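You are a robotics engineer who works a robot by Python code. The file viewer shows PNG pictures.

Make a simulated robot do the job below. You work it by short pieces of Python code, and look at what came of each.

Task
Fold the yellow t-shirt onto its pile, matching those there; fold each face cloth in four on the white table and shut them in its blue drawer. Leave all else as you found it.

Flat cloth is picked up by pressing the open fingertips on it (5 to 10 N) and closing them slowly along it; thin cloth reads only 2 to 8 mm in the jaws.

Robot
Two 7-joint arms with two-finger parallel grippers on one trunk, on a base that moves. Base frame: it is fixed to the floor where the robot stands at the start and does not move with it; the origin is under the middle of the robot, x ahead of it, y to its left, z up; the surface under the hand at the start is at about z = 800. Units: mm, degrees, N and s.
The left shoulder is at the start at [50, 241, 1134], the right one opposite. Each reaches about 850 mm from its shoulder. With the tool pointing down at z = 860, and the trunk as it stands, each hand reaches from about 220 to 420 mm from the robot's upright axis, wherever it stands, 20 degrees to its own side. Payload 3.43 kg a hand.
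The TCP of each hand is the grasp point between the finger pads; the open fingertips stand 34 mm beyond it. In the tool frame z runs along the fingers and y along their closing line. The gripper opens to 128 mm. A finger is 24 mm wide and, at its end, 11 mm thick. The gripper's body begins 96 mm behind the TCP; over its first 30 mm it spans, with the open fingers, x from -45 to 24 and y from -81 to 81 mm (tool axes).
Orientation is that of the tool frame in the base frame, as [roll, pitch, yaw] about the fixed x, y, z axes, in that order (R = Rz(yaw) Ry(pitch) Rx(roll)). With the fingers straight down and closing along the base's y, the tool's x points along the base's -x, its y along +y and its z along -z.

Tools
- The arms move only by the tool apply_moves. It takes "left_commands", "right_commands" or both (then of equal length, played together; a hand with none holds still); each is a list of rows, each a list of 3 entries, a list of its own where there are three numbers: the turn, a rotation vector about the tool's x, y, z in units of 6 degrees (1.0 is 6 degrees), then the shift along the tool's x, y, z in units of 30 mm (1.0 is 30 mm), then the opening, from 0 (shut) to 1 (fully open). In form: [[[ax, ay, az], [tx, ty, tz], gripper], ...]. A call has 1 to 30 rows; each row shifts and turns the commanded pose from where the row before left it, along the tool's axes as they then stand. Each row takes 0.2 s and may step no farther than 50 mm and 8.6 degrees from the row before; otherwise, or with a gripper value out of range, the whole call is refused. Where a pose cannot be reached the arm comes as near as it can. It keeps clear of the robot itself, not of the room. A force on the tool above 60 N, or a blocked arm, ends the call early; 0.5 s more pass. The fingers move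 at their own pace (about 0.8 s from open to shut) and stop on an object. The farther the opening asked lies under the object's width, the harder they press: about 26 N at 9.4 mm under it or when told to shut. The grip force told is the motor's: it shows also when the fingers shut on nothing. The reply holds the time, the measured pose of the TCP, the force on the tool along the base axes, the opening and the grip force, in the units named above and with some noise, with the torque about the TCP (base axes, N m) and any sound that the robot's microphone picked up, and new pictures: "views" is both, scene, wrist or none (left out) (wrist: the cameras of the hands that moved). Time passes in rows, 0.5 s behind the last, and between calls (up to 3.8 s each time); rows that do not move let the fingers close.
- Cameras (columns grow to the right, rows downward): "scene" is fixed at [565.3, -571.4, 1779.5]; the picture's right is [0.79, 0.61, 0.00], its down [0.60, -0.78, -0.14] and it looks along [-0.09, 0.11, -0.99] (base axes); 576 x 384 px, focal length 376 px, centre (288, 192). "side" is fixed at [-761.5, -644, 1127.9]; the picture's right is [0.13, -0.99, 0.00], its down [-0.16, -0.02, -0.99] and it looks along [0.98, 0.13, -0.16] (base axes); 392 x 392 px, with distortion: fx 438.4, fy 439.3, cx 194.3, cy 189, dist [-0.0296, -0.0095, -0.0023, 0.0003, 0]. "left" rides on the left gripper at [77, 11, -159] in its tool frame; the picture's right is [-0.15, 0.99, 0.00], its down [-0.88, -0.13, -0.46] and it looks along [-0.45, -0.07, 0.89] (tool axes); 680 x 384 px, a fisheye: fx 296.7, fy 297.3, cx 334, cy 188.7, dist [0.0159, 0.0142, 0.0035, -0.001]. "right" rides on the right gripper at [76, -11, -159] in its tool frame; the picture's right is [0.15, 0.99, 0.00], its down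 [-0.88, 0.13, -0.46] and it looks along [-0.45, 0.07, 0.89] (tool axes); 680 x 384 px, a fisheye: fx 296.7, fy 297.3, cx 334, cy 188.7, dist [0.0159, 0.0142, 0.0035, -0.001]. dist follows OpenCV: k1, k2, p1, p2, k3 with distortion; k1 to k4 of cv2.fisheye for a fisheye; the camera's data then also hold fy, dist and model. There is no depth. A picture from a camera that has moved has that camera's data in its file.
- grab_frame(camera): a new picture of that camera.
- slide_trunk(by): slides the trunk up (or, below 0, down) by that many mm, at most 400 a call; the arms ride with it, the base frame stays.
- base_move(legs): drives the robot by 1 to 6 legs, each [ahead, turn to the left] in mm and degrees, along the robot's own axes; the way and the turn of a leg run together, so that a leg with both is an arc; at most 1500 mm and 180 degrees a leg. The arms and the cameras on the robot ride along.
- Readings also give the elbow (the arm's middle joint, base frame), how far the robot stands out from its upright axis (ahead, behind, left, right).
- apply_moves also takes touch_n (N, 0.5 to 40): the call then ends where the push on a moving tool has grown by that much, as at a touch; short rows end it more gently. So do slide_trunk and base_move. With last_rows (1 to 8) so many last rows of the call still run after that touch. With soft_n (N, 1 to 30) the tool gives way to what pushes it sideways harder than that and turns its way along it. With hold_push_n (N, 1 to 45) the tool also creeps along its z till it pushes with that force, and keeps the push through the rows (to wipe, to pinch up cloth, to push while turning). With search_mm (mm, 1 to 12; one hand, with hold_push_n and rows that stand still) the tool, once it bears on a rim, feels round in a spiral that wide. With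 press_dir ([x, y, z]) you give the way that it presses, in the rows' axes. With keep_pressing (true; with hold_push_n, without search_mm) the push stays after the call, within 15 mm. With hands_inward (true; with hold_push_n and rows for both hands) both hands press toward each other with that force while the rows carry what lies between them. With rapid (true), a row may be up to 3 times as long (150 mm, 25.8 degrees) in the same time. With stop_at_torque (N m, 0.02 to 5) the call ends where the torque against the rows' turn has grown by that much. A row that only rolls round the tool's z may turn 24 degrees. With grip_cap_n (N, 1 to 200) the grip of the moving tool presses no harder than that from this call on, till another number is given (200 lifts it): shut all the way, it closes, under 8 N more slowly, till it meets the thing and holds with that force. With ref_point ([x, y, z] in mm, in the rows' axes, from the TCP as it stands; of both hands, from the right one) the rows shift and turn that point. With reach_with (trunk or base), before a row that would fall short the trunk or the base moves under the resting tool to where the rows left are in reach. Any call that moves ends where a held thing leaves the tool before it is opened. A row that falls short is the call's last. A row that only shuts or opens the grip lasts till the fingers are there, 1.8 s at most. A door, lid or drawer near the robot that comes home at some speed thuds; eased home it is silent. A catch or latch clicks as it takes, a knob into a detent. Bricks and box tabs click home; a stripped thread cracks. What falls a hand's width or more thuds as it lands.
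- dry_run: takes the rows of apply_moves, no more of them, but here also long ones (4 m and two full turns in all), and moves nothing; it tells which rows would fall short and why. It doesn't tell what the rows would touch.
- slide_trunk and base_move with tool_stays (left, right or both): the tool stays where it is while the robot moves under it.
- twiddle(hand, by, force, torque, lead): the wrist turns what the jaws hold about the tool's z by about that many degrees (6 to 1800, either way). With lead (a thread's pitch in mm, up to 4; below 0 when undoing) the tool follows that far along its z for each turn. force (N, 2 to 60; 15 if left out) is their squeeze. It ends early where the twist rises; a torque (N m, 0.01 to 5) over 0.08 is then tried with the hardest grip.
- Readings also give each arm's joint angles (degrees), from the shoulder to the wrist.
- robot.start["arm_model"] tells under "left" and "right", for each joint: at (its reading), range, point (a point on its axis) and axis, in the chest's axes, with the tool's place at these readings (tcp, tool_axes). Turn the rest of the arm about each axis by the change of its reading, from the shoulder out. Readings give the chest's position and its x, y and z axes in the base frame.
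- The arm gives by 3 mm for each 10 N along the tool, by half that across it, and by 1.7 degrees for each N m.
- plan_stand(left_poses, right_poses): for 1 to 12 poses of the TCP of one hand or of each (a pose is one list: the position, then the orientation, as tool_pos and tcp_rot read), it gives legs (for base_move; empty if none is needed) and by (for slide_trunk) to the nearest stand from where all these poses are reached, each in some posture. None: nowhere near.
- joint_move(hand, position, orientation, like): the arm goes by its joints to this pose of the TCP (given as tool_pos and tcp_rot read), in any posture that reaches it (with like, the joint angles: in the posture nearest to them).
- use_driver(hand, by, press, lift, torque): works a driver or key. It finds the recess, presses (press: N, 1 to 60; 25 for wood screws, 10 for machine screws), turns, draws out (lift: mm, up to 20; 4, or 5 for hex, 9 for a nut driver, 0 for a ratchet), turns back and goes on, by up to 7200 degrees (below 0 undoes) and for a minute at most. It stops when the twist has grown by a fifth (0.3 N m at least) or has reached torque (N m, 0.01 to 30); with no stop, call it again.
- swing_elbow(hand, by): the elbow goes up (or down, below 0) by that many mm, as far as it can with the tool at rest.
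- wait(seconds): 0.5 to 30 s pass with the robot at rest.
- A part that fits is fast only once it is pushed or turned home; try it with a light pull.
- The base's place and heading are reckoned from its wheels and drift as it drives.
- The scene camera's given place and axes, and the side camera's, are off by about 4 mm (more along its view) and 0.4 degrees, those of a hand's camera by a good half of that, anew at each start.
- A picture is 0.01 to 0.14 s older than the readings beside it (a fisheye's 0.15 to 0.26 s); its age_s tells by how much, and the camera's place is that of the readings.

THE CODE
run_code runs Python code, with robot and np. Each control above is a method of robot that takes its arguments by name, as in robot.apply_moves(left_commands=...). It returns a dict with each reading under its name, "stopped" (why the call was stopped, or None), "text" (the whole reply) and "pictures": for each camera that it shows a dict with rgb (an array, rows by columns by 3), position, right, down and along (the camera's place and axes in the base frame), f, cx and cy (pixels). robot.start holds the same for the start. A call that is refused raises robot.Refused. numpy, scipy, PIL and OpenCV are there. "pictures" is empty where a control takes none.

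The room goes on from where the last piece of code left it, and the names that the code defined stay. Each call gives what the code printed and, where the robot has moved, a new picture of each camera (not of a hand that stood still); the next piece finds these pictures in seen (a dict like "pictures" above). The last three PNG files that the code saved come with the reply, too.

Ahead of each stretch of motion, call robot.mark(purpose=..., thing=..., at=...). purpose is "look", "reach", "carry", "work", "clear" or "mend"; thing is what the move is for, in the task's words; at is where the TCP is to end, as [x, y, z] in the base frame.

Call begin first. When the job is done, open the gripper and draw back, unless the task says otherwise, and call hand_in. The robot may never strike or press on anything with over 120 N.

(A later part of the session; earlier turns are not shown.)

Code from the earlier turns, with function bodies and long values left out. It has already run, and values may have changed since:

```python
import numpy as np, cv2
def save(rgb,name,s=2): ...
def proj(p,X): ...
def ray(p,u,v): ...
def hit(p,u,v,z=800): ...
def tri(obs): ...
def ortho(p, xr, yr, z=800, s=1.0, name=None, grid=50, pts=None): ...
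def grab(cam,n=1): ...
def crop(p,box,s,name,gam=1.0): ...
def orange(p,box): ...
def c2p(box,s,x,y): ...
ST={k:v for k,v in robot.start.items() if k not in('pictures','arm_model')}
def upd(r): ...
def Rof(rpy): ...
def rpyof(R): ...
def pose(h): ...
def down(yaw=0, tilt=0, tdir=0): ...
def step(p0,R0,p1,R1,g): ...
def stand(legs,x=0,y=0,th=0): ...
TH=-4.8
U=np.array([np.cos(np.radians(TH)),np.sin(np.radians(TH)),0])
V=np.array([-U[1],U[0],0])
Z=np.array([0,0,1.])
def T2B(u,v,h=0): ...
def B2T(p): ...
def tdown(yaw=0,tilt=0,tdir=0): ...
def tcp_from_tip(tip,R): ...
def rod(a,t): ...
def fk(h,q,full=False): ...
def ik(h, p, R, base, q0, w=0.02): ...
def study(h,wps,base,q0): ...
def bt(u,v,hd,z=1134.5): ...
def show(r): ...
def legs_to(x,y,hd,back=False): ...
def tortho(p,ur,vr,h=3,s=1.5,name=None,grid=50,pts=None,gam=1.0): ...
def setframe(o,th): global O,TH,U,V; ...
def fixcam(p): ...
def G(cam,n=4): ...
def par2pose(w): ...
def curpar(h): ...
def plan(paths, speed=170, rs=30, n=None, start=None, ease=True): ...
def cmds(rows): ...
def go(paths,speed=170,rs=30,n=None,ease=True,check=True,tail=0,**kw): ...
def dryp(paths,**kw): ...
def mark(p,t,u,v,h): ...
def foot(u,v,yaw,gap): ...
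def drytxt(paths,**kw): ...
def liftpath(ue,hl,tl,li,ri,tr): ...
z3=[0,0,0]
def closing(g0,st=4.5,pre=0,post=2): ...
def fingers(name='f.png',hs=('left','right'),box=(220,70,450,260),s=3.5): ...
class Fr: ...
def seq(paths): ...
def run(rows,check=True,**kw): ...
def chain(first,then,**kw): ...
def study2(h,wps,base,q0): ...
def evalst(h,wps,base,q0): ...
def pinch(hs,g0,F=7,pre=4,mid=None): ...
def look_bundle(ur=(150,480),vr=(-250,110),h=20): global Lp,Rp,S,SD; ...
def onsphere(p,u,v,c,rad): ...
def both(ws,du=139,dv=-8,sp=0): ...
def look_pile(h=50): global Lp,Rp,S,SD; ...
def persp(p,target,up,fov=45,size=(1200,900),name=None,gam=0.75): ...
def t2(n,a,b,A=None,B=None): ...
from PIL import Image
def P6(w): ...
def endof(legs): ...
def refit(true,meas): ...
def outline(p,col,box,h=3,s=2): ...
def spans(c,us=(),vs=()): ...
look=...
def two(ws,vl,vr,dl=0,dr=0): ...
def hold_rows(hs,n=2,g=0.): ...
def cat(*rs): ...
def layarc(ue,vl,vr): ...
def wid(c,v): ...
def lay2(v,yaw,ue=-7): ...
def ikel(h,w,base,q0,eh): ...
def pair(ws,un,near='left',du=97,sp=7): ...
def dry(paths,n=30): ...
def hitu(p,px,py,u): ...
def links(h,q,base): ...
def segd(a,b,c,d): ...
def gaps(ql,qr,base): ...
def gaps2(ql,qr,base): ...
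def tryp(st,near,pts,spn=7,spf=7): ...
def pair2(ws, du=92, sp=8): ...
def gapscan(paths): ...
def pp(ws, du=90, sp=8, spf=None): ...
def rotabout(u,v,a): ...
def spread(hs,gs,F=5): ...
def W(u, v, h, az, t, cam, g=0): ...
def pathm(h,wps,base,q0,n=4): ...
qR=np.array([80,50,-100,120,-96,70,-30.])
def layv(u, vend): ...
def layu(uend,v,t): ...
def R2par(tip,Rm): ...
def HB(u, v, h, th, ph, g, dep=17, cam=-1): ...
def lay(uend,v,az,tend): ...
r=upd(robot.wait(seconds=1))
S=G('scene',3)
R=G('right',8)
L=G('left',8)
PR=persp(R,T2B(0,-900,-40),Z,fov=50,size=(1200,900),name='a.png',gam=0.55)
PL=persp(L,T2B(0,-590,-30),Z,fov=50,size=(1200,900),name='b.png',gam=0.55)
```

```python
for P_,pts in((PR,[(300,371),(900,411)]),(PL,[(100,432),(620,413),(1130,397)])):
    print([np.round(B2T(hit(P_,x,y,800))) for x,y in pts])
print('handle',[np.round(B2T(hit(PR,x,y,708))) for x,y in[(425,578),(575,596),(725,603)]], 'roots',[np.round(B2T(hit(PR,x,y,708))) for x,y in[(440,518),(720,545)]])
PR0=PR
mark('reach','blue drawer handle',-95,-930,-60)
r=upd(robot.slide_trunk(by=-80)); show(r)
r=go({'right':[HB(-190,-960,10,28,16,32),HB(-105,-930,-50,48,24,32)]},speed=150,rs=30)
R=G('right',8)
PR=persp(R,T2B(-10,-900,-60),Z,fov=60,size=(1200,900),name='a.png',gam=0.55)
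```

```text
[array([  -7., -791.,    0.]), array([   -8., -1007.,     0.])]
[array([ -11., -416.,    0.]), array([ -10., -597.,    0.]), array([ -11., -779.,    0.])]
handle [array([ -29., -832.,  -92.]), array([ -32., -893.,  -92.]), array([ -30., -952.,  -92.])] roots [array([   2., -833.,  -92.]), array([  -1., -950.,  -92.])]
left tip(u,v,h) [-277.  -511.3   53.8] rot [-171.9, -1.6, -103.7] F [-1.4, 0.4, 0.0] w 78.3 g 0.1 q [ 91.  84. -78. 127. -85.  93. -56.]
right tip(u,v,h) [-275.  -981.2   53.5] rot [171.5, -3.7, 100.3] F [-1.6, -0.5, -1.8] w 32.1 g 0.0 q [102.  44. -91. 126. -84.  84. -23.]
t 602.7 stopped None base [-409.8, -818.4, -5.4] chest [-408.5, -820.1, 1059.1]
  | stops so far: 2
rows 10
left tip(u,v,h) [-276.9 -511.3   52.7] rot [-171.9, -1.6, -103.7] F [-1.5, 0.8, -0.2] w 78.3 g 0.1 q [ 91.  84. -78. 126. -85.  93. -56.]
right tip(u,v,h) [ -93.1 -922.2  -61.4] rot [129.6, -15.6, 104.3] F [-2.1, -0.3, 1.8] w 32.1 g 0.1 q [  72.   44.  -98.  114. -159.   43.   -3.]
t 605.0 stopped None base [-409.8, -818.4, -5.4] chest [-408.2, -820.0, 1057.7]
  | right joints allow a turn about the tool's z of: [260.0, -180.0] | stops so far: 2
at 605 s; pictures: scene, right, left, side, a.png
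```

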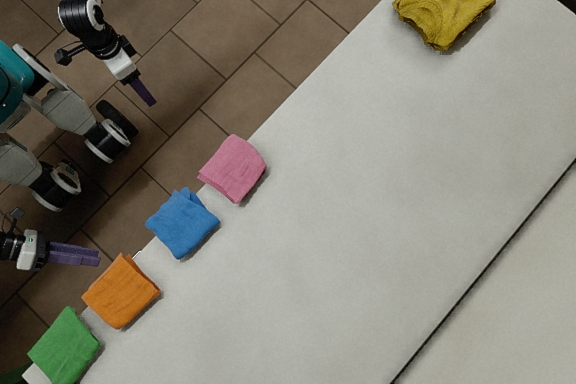

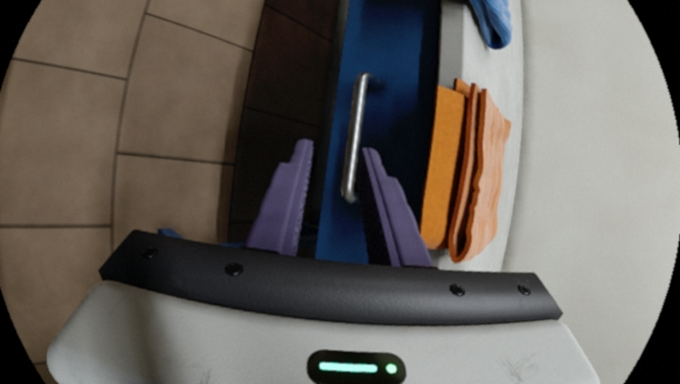

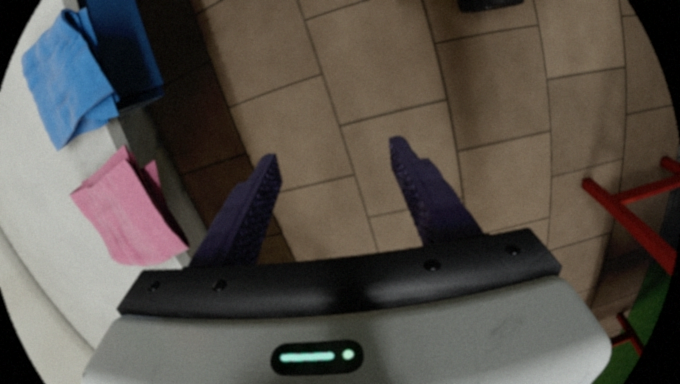

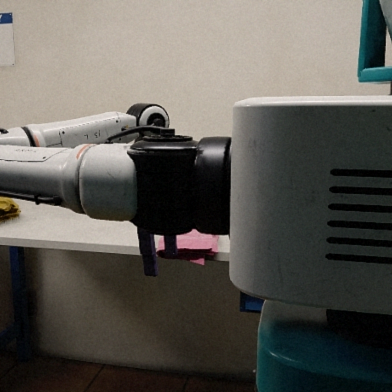

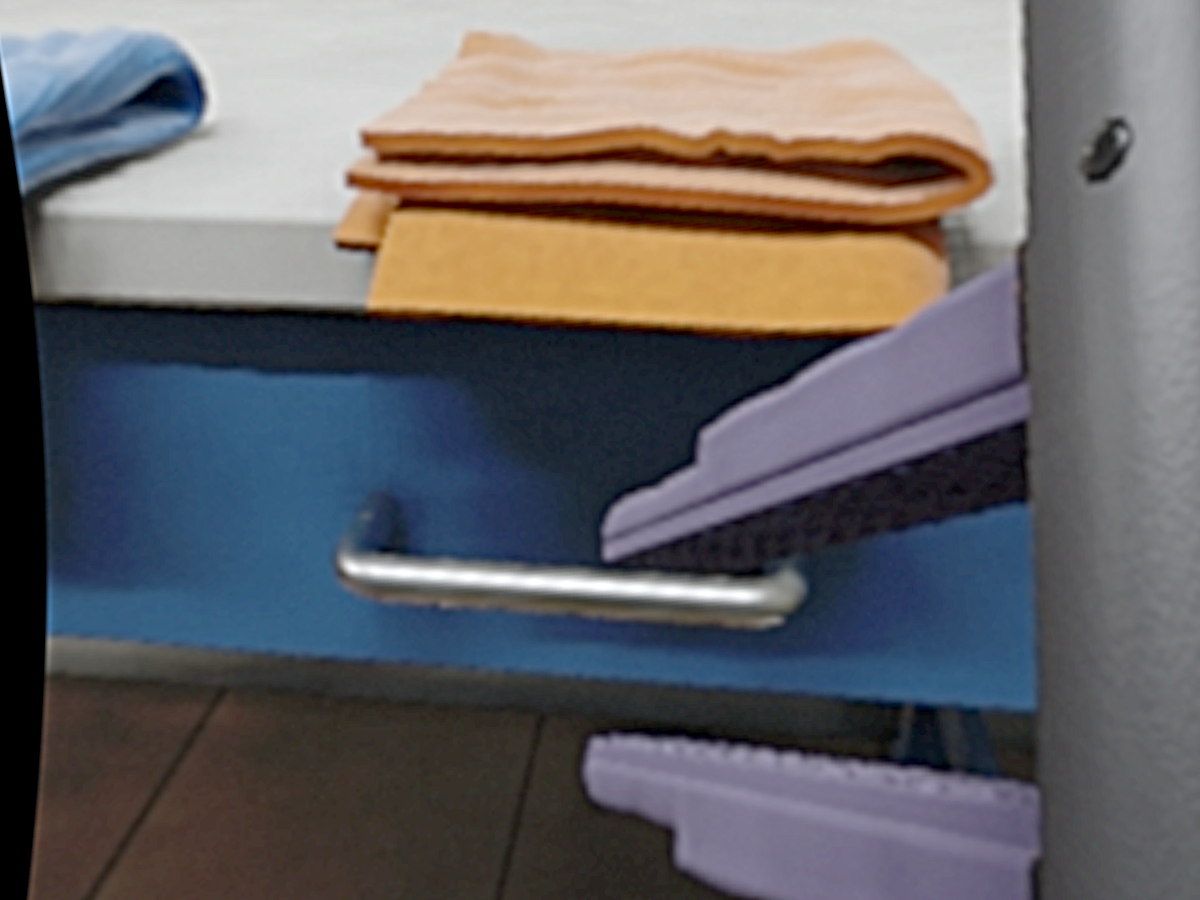

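```python
def planeint(Pa,pa,Pb,pb):
    # line seen as pixel pairs in two pictures -> points on it at the rays of the second picture
    oa=np.asarray(Pa['position']); n=np.cross(ray(Pa,*pa[0]),ray(Pa,*pa[1])); out=[]
    for q in pb:
        d=ray(Pb,*q); o=np.asarray(Pb['position']); out.append(np.round(B2T(o+d*((oa-o)@n)/(d@n)),1))
    return out
print('bar',planeint(PR0,[(460,587),(690,606)],PR,[(400,577),(740,604)]))
print('edge',planeint(PR0,[(300,371),(900,411)],PR,[(100,217),(990,248)]))
print('edge low',planeint(PR0,[(300,419),(900,460)],PR,[(100,302),(350,311)]))
print('orange low edge',planeint(PR0,[(460,481),(780,499)],PR,[(380,312),(820,336)]))
print('front low',planeint(PR0,[(100,575),(900,638)],PR,[(100,639),(900,699)]))
for a,b_ in(((421,575),(342,562)),((733,598),(800,593))):
    X,res=tri([(PR0,*a),(PR,*b_)]); print(np.round(B2T(X)),res)
print(np.round(B2T(np.array(R['position']))))
```

```text
bar [array([ -33.8, -849.2,  -89.3]), array([ -35.1, -939.4,  -88.9])]
edge [array([  -4.4, -767.2,   -2.8]), array([  -6. , -992.3,   -2. ])]
edge low [array([  -7.7, -763.8,  -25.2]), array([  -8.9, -834.2,  -24. ])]
orange low edge [array([ -45.7, -855.6,   -9.9]), array([ -42.3, -951.7,  -12.1])]
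front low [array([  -1.1, -730.8, -147.2]), array([  -9.1, -989. , -137.4])]
[ -29. -831.  -89.] [array([ 1. , -0.4]), array([-1.5,  0.5])]
[ -31. -955.  -87.] [array([-0.9, -0.2]), array([1.4, 0.2])]
[-255. -931.   70.]
at 605 s; pictures: none, as the robot has not moved
```

```python
setframe(T2B(-7,0)[:2],TH)
print(np.round(curpar('right'),1),endof([]))
mark('reach','blue drawer handle',-15,-893,-99)
r=go({'right':[HB(-58,-916,-62,50,25,30,18),HB(-27.5,-900,-89,50,25,28,18)]},speed=70)
R=G('right',3); crop(R,(200,40,560,280),3,'a.png',0.6);
```

```text
[ -86.1 -922.2  -61.4  -79.    44.7   26.8] [-644.2 -850.4   -1.3]
rows 9
left tip(u,v,h) [-270.  -511.4   52.7] rot [-171.9, -1.6, -103.7] F [-1.7, 0.7, -0.4] w 78.3 g 0.0 q [ 91.  84. -78. 126. -85.  93. -56.]
right tip(u,v,h) [ -15.5 -892.9  -98.6] rot [126.9, -16.1, 105.6] F [-3.4, 0.1, 3.5] w 29.1 g 0.1 q [  69.   33.  -98.   93. -162.   33.   -3.]
t 607.3 stopped None base [-409.8, -818.4, -5.4] chest [-408.3, -820.1, 1057.4]
  | right joints allow a turn about the tool's z of: [270.0, -180.0] | stops so far: 2
at 607 s; pictures: scene, right, side, a.png
```

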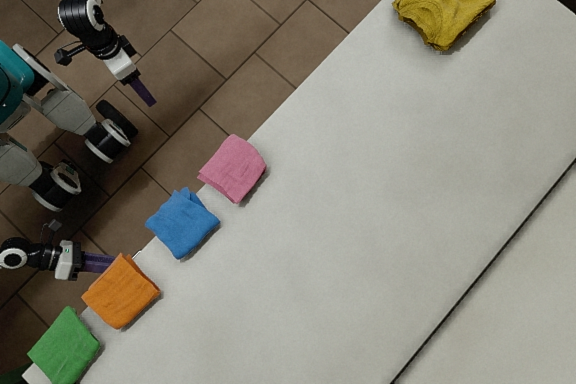

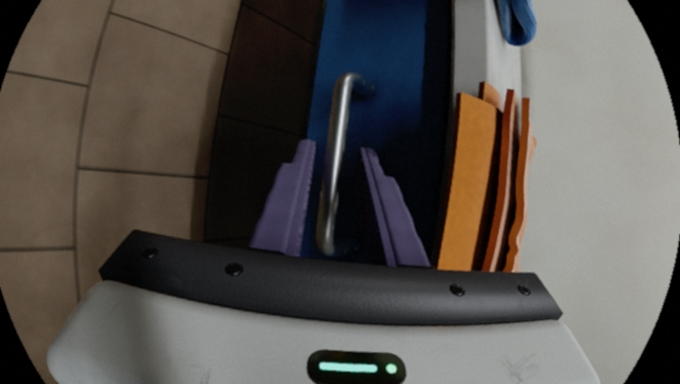

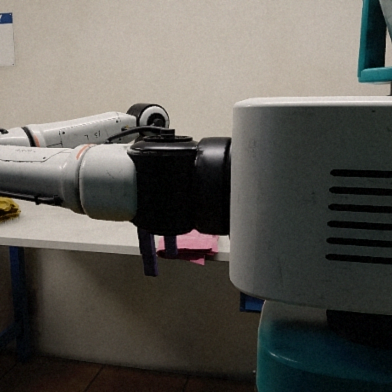

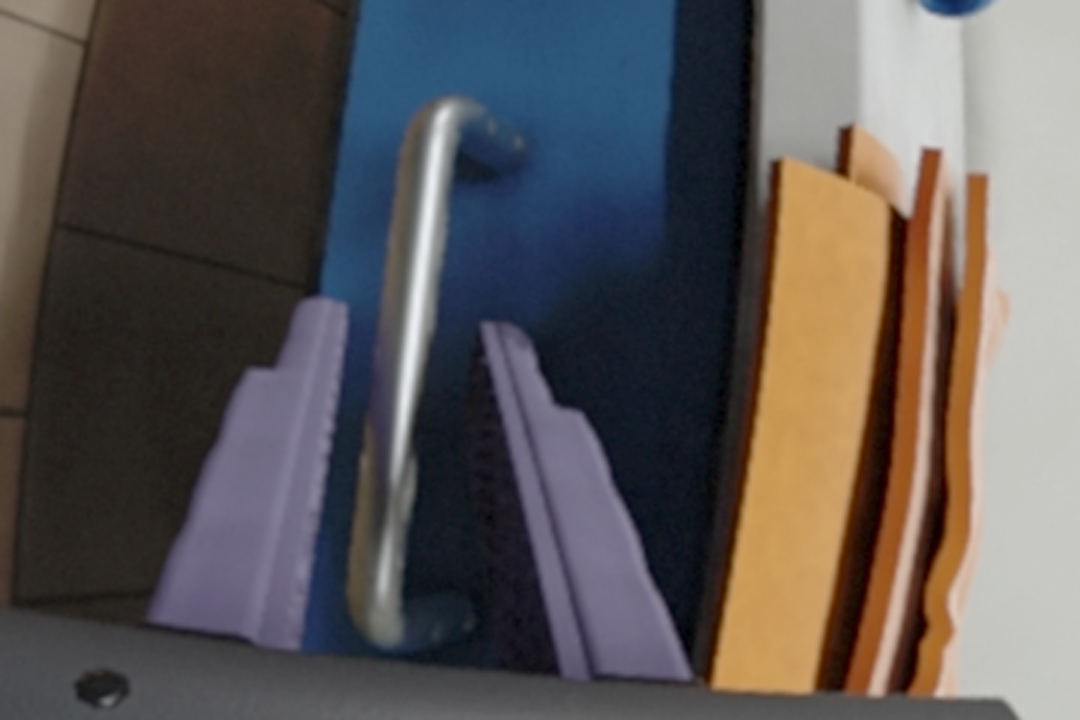

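```python
mark('work','blue drawer',-90,-893,-101)
rows=chain({'right':[HB(-28.2,-900,-89.6,50,25,20,18),HB(-28.8,-900,-90,50,25,14,18),HB(-29.5,-900,-90,50,25,14,18)]},
           {'right':[HB(-60,-900,-90,46,25,14,18),HB(-100,-900,-90,39,25,14,18)]},speed=45)
r=run(rows)
R=G('right',3);S=G('scene',3)
tortho(S,(-200,200),(-1200,-380),0,1.5,'b.png',50,gam=0.7);
```

```text
rows 14
left tip(u,v,h) [-269.9 -511.3   52.7] rot [-171.9, -1.7, -103.7] F [-1.4, 0.7, -0.6] w 78.3 g 0.0 q [ 91.  84. -78. 126. -85.  93. -56.]
right tip(u,v,h) [ -78.3 -893.5  -91.2] rot [135.7, -18.3, 102.8] F [15.8, -2.2, 13.5] w 18.0 g 8.9 q [  74.   37. -101.  105. -150.   41.   -4.]
t 610.4 stopped None base [-409.8, -818.4, -5.4] chest [-408.3, -820.0, 1057.5]
  | right joints allow a turn about the tool's z of: [250.0, -210.0] | stops so far: 2
at 610 s; pictures: scene, right, side, b.png
```

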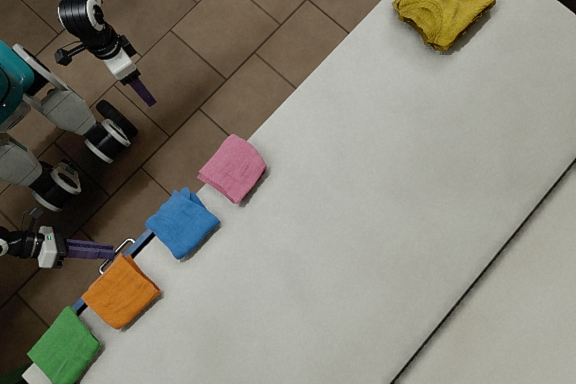

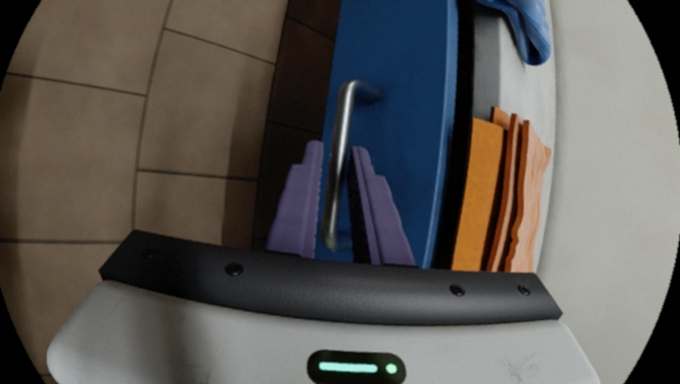

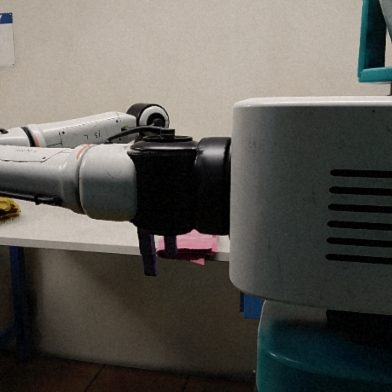

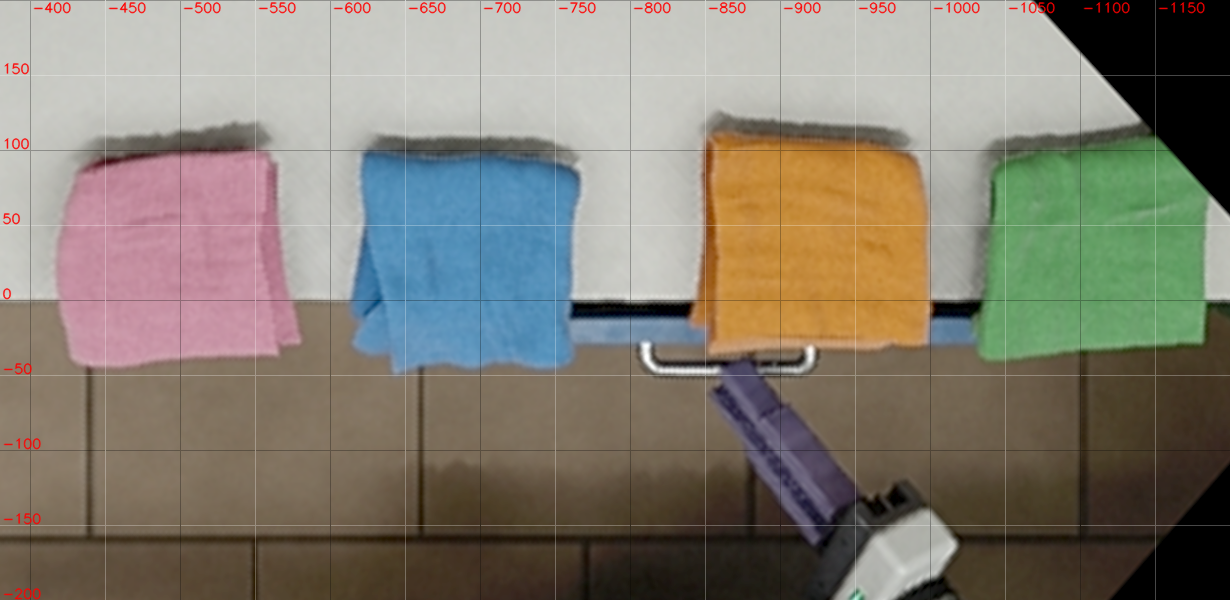

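```python
p0,R0=pose('right')
def shift_row(h,d,g):   # d in table axes, mm
    Rm=pose(h)[1]; w=d[0]*U+d[1]*V+d[2]*Z; return [z3,[float(x) for x in Rm.T@w/30],float(g/128)]
r=run({'right':[shift_row('right',(8,0,-1),18),shift_row('right',(6,0,-2),18),shift_row('right',(0,0,-1),18)]})
R=G('right',3); crop(R,(200,40,560,280),3,'a.png',0.6);
```

```text
rows 3
left tip(u,v,h) [-269.9 -511.2   52.9] rot [-171.9, -1.6, -103.7] F [-1.5, 0.8, -0.1] w 78.3 g 0.0 q [ 91.  84. -78. 126. -85.  93. -56.]
right tip(u,v,h) [ -70.3 -892.6 -101.6] rot [137.3, -18.8, 102.7] F [6.8, 0.1, 7.6] w 19.5 g 4.9 q [  75.   36. -102.  101. -146.   38.   -7.]
t 611.6 stopped None base [-409.7, -818.4, -5.4] chest [-408.3, -820.0, 1057.4]
  | right joints allow a turn about the tool's z of: [250.0, -210.0] | stops so far: 2
at 612 s; pictures: scene, right, side, a.png
```

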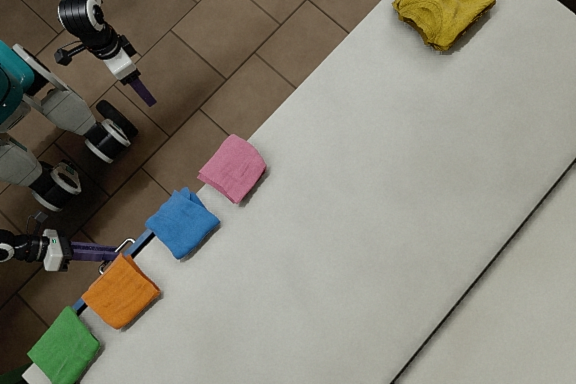

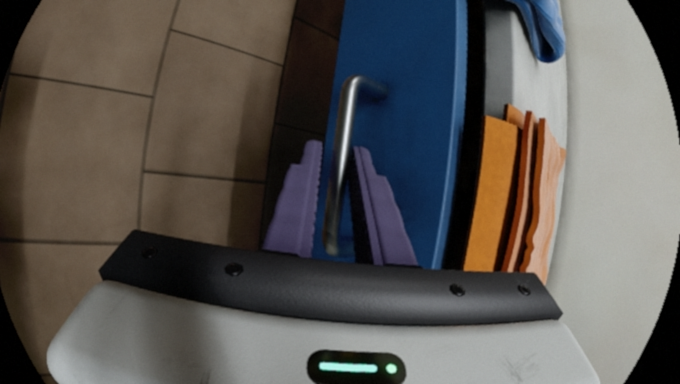

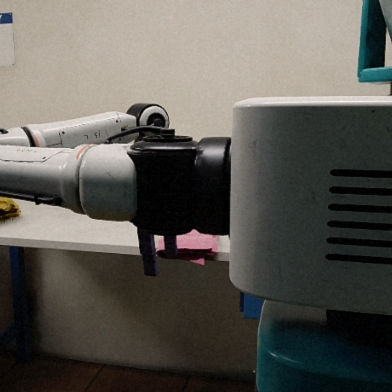

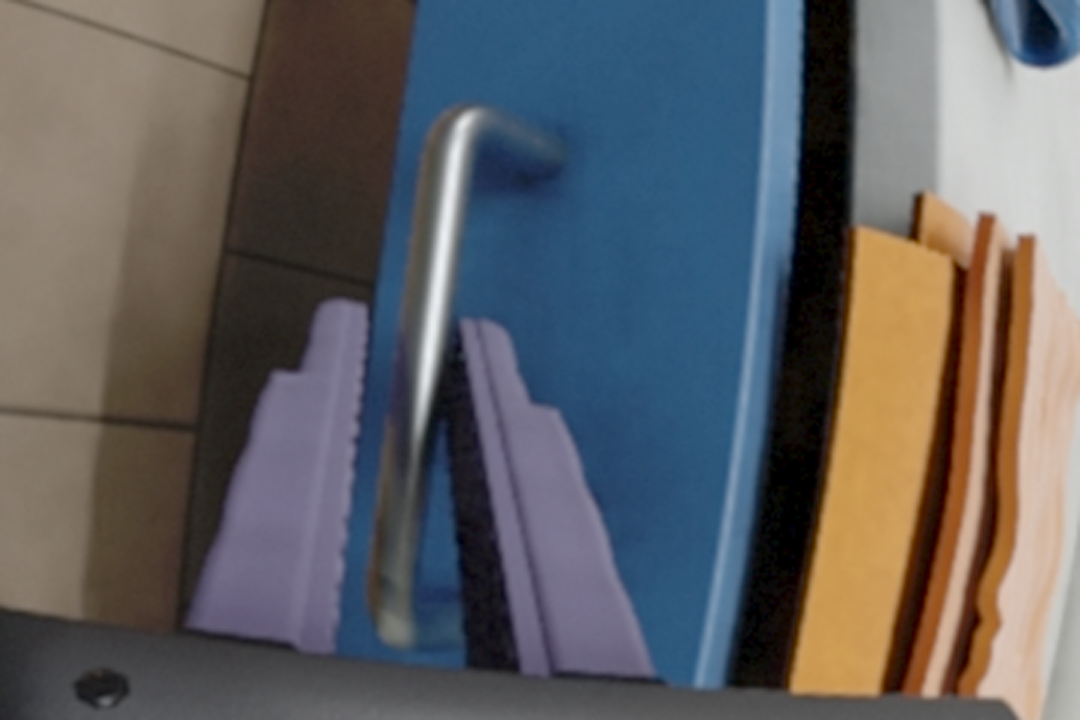

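```python
mark('work','blue drawer',-263,-894,-106)
rows=cat({'right':[shift_row('right',(2,0,0),0)]},plan({'right':[HB(-130,-900,-90,30,24,0,18),HB(-200,-900,-90,17,22,0,18),HB(-268,-900,-90,7,20,0,18)]},speed=85,start={'right':tuple(curpar('right'))+(0,)})[0])
r=run(rows)
R=G('right',4);S=G('scene',4);L=G('left',4)
tortho(S,(-380,150),(-1250,-550),-35,1.7,'b.png',50,gam=0.55);
Image.fromarray(np.vstack([crop(L,(0,0,680,384),1.5,None,0.55),crop(R,(0,0,680,384),1.5,None,0.55)])).save('a.png')
```

```text
rows 15
left tip(u,v,h) [-269.8 -511.4   52.6] rot [-171.9, -1.7, -103.7] F [-1.0, 0.1, -0.2] w 78.3 g 0.0 q [ 91.  84. -78. 126. -85.  93. -56.]
right tip(u,v,h) [-259.4 -893.4 -100.6] rot [171.6, -19.9, 89.1] F [10.8, -3.2, 13.6] w 11.7 g 25.6 q [  84.   38. -104.  120. -110.   56.   -6.]
t 615.0 stopped None base [-409.8, -818.4, -5.4] chest [-408.3, -820.1, 1056.5]
  | right joints allow a turn about the tool's z of: [220.0, -180.0] | stops so far: 2
at 615 s; pictures: scene, right, side, b.png, a.png
```

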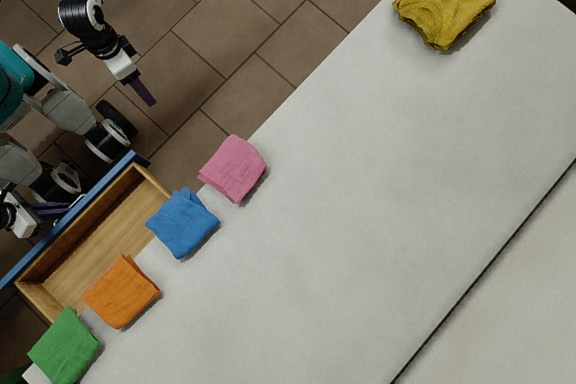

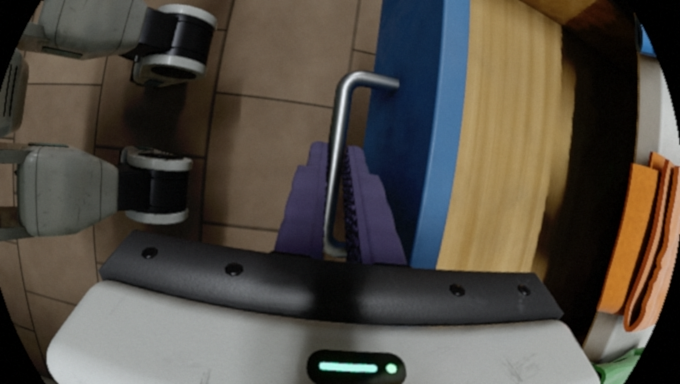

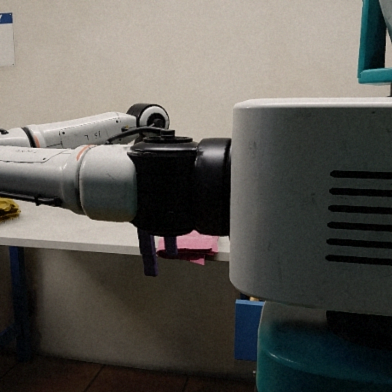

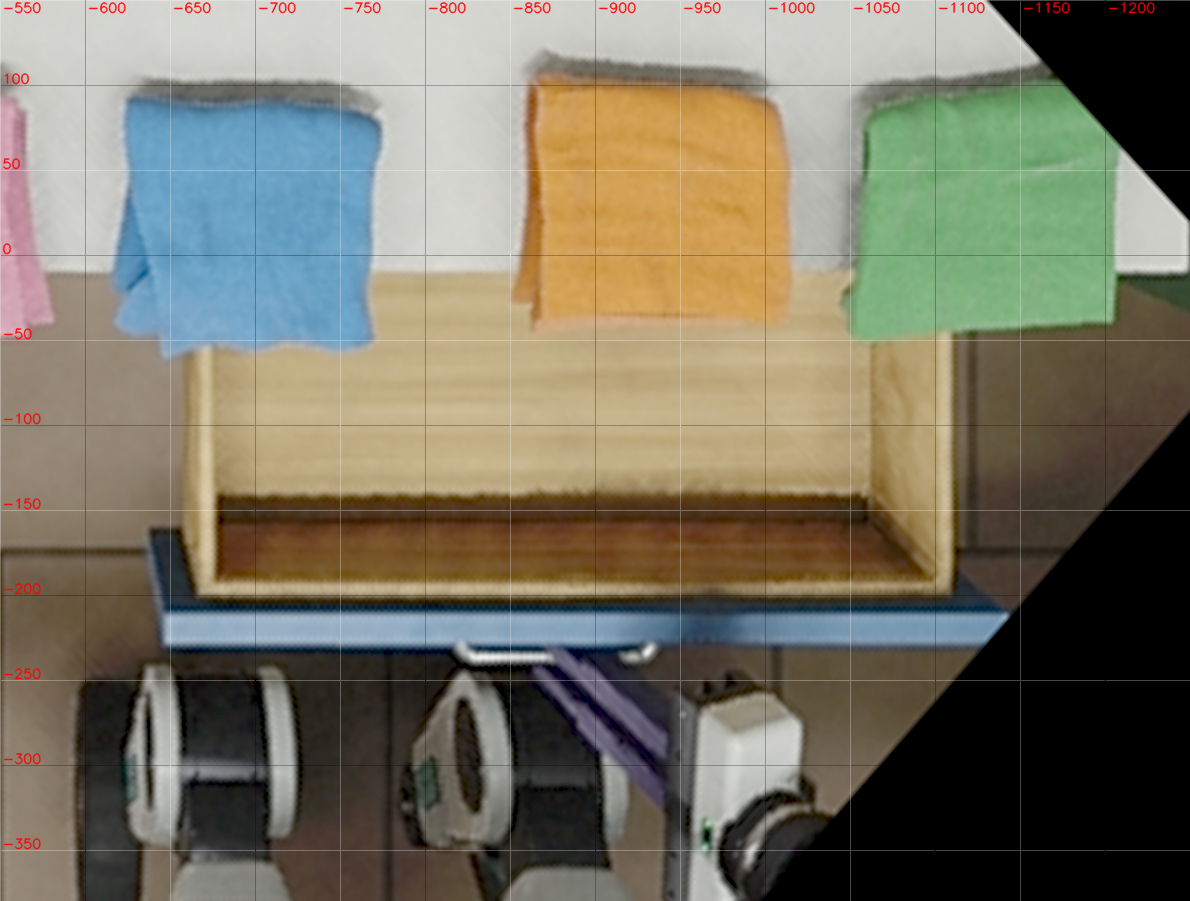

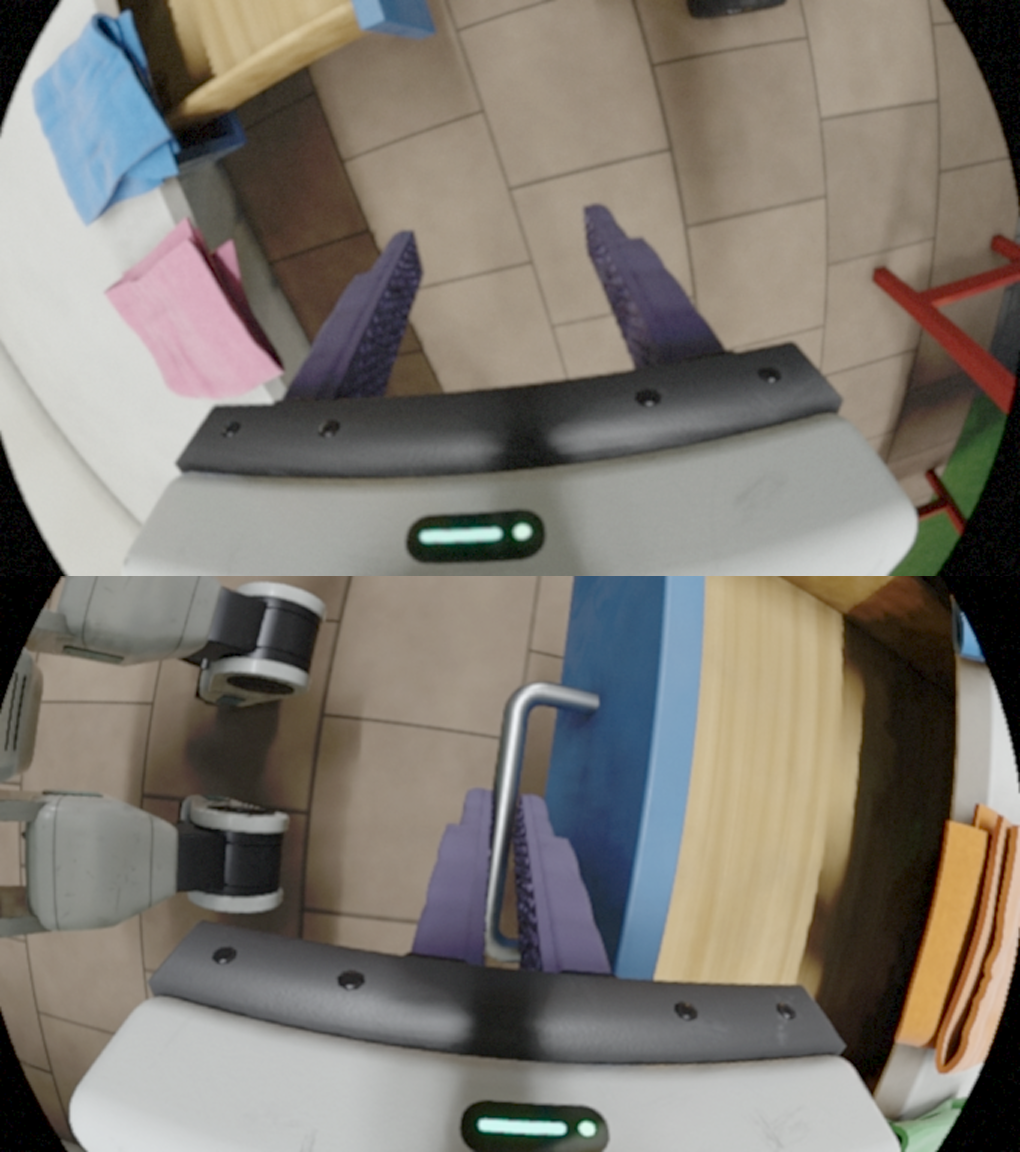

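```python
R=G('right',16);L=G('left',16)
PR=persp(R,T2B(40,-860,-110),Z,fov=75,size=(1200,700),name=None,gam=0.3)
PL=persp(L,T2B(0,-720,-90),Z,fov=50,size=(1200,700),name=None,gam=0.35)
Image.fromarray(np.vstack([PR['rgb'],PL['rgb']])).save('a.png')
print(np.round(B2T(np.array(R['position']))),np.round(B2T(np.array(L['position']))))
tortho(R,(-220,250),(-1150,-640),-138,2,'b.png',50,gam=0.3);
```

```text
[-299. -889.  104.] [-320. -574.  244.]
at 615 s; pictures: a.png, b.png
```

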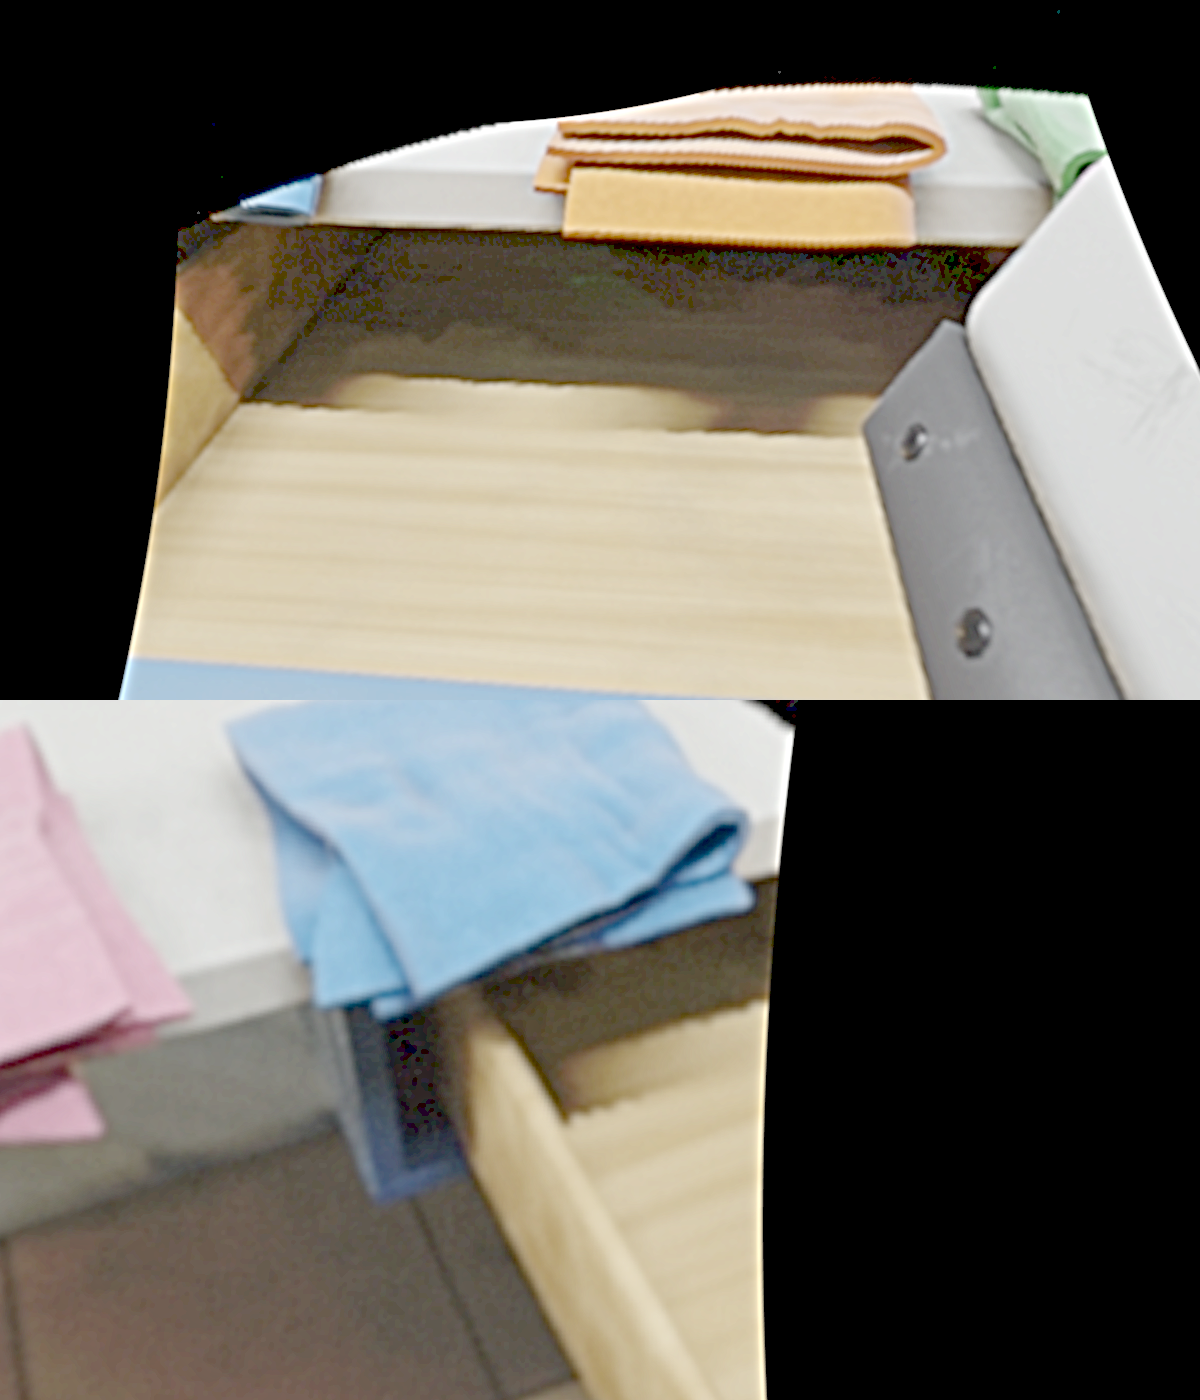

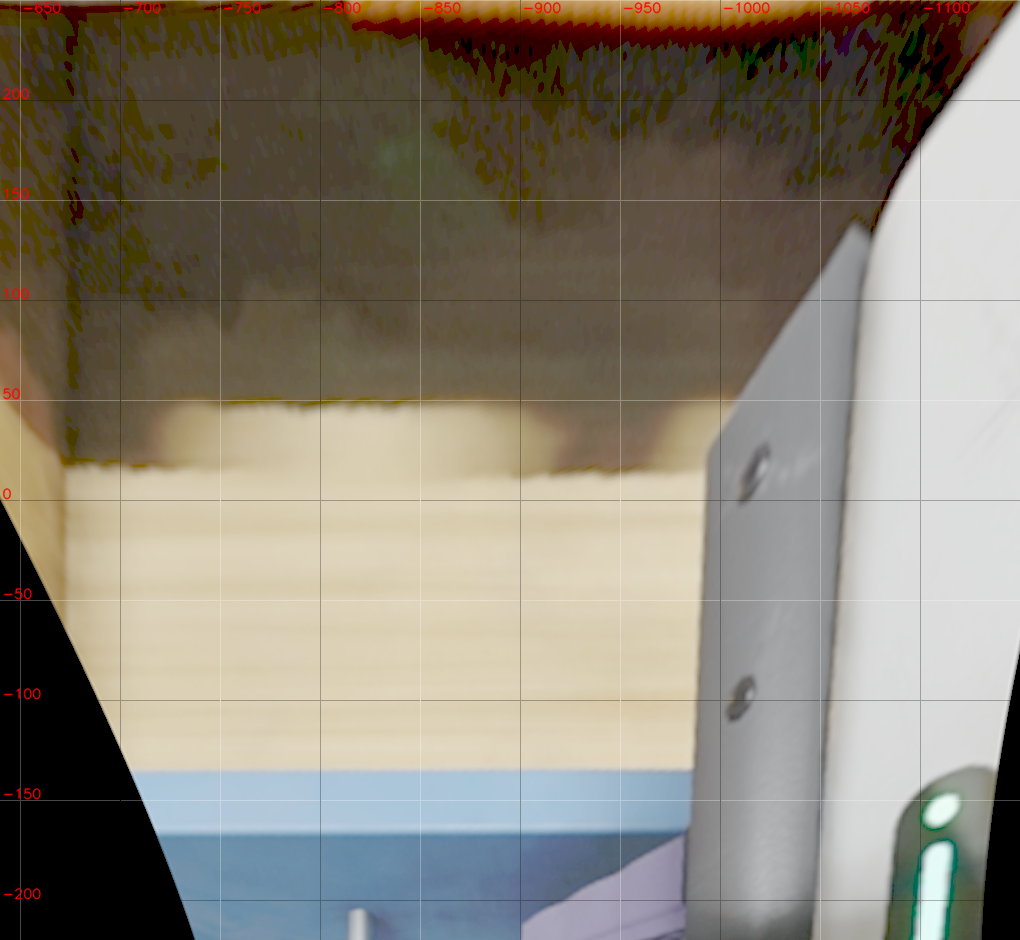

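```python
mark('work','blue drawer',-368,-894,-104)
c=curpar('right'); print(np.round(c,1))
w1=np.array(HB(-320,-899,-85,1,18,0,18)); w2=np.array(HB(-368,-899,-85,-4,16,0,18))
r=go({'right':[tuple(w1),tuple(w2)]},speed=60,ease=False,touch_n=18)
R=G('right',4);S=G('scene',4);L=G('left',4)
tortho(S,(-420,150),(-1250,-550),-55,1.7,'b.png',50,gam=0.55);
```

```text
[-259.4 -893.4 -100.6  -88.3    7.5   20.2]
rows 10
left tip(u,v,h) [-269.7 -511.3   52.6] rot [-171.9, -1.6, -103.7] F [-0.8, -0.1, -0.3] w 78.3 g 0.1 q [ 91.  84. -78. 126. -85.  93. -56.]
right tip(u,v,h) [-370.3 -893.9 -101.4] rot [-175.5, -15.9, 84.9] F [13.3, -4.0, 9.7] w 11.7 g 25.7 q [  83.   35. -105.  130. -104.   63.    6.]
t 619.5 stopped None base [-409.8, -818.4, -5.4] chest [-408.1, -820.3, 1057.4]
  | right joints allow a turn about the tool's z of: [170.0, -180.0] | stops so far: 2
at 620 s; pictures: scene, right, side, b.png
```

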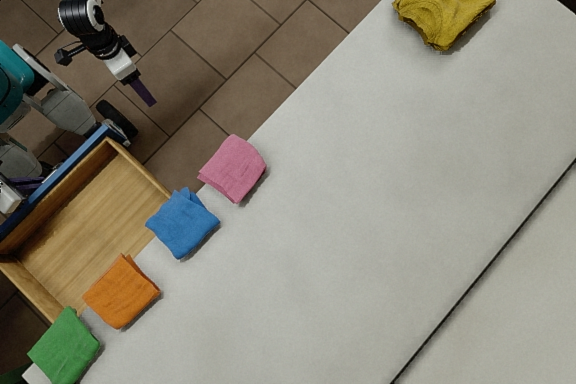

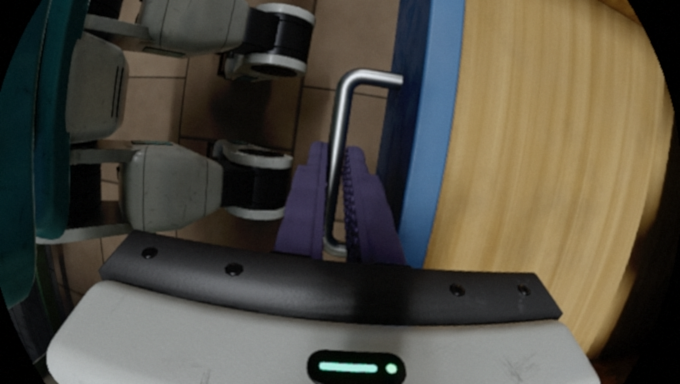

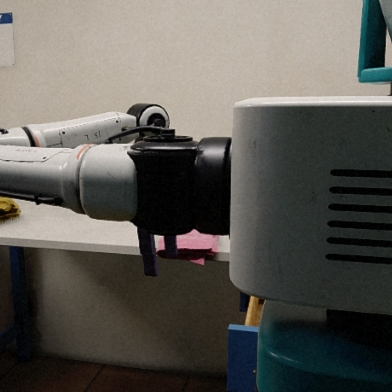

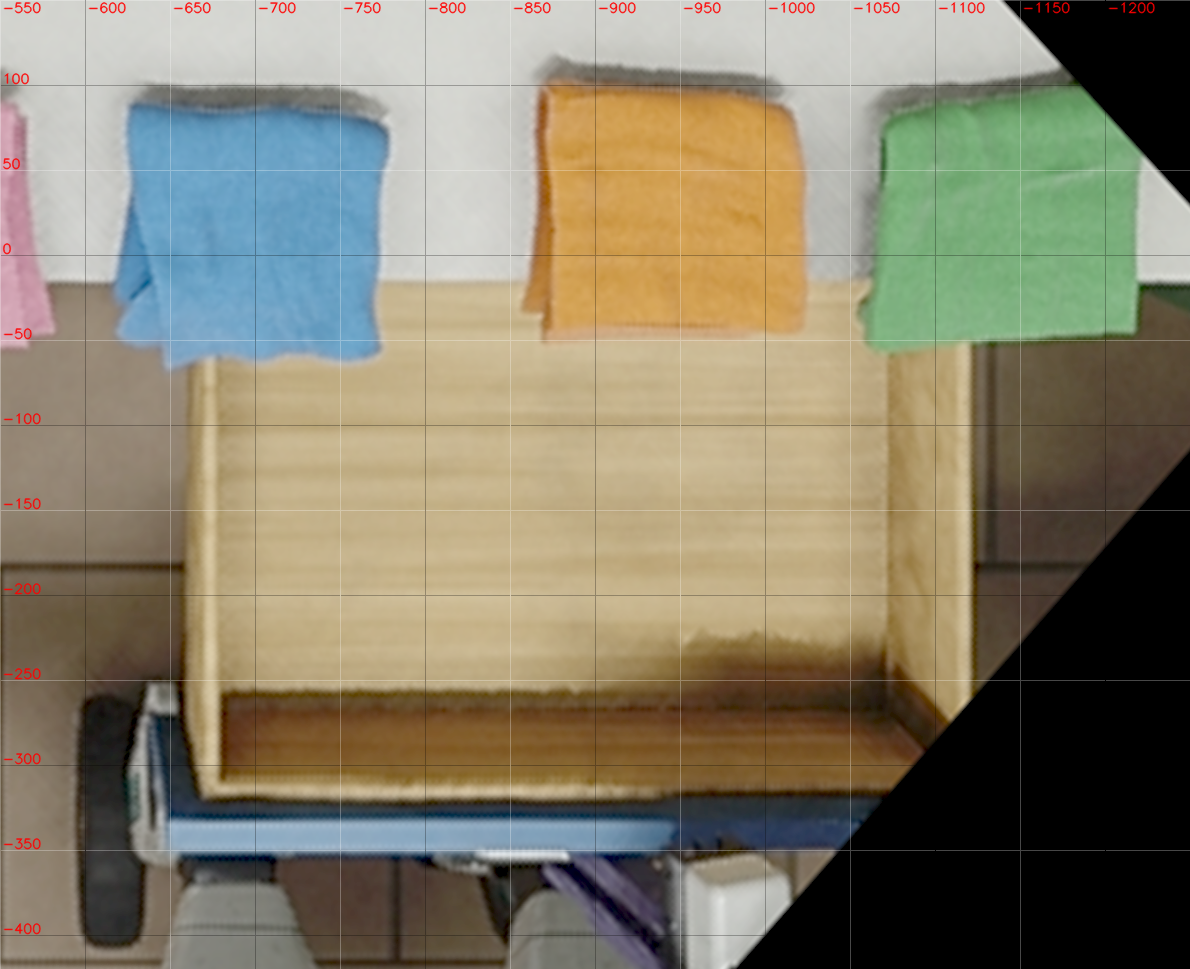

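```python
def nvec(az,t):
    a,t=np.radians([az,t]); return np.array([np.cos(t)*np.cos(a),np.cos(t)*np.sin(a),np.sin(t)])
def WL(u,v,h,az,t,cam,g,gc=None):   # (u,v,h) = tip of the lower pad at opening g; gc = commanded opening
    c=np.array([u,v,h])+g/2*nvec(az,t); return W(*c,az,t,cam,g if gc is None else gc)
mark('clear','blue drawer handle',-365,-900,-10)
r=run({'right':[shift_row('right',(3,0,2),18),shift_row('right',(1,0,2),30),shift_row('right',(0,0,2),34)]})
mark('reach','orange and blue face cloths',-48,-934,-5)
c=curpar('right')
P={'right':[(c[0]+3,c[1]-16,-40,c[3],c[4],c[5],36),(-335,-925,25,-82,4,18,60),W(-190,-945,35,30,40,-1,100),WL(-78,-952,-46,30,55,-1,110)],
   'left':[(-262,-520,55,79,10,-4,82),(-235,-550,60,76,18,-8,90),W(-150,-630,55,-22,40,1,104),WL(-78,-672,-25,-25,55,1,110)]}
print(gapscan(P))
r=go(P,speed=160,rs=30)
R=G('right',6);S=G('scene',4);L=G('left',6)
PR=persp(R,T2B(0,-920,-10),Z,fov=60,size=(1100,600),gam=0.55)
PL=persp(L,T2B(0,-690,-10),Z,fov=60,size=(1100,600),gam=0.55)
Image.fromarray(np.vstack([PL['rgb'],PR['rgb']])).save('a.png')
```

```text
rows 3
left tip(u,v,h) [-270.  -511.3   53.1] rot [-171.9, -1.6, -103.7] F [-0.8, -0.2, -0.2] w 78.3 g 0.0 q [ 91.  84. -78. 126. -85.  93. -56.]
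right tip(u,v,h) [-375.6 -893.9 -101.1] rot [-173.9, -15.6, 83.9] F [-3.8, -0.6, -1.5] w 33.6 g 0.0 q [  83.   35. -105.  130. -102.   63.    6.]
t 620.5 stopped None base [-409.9, -818.4, -5.4] chest [-408.6, -820.2, 1057.4]
  | right joints allow a turn about the tool's z of: [170.0, -180.0] | stops so far: 2
(375, 19)
rows 18
left tip(u,v,h) [ -49.9 -685.5   20. ] rot [-125.0, -0.1, -119.1] F [-5.0, 1.5, -0.7] w 109.5 g 0.1 q [  74.   62.  -88.  118. -144.   41.  -35.]
right tip(u,v,h) [ -49.9 -935.9   -1.3] rot [125.2, -0.1, 116.0] F [-1.5, -0.1, 0.6] w 110.7 g 0.1 q [  82.   46. -100.  112. -150.   40.  -26.]
t 624.8 stopped None base [-409.8, -818.4, -5.4] chest [-408.4, -820.1, 1058.6]
  | left joints allow a turn about the tool's z of: [180.0, -290.0] | right joints allow a turn about the tool's z of: [280.0, -180.0] | stops so far: 2
at 625 s; pictures: scene, right, left, side, a.png
```

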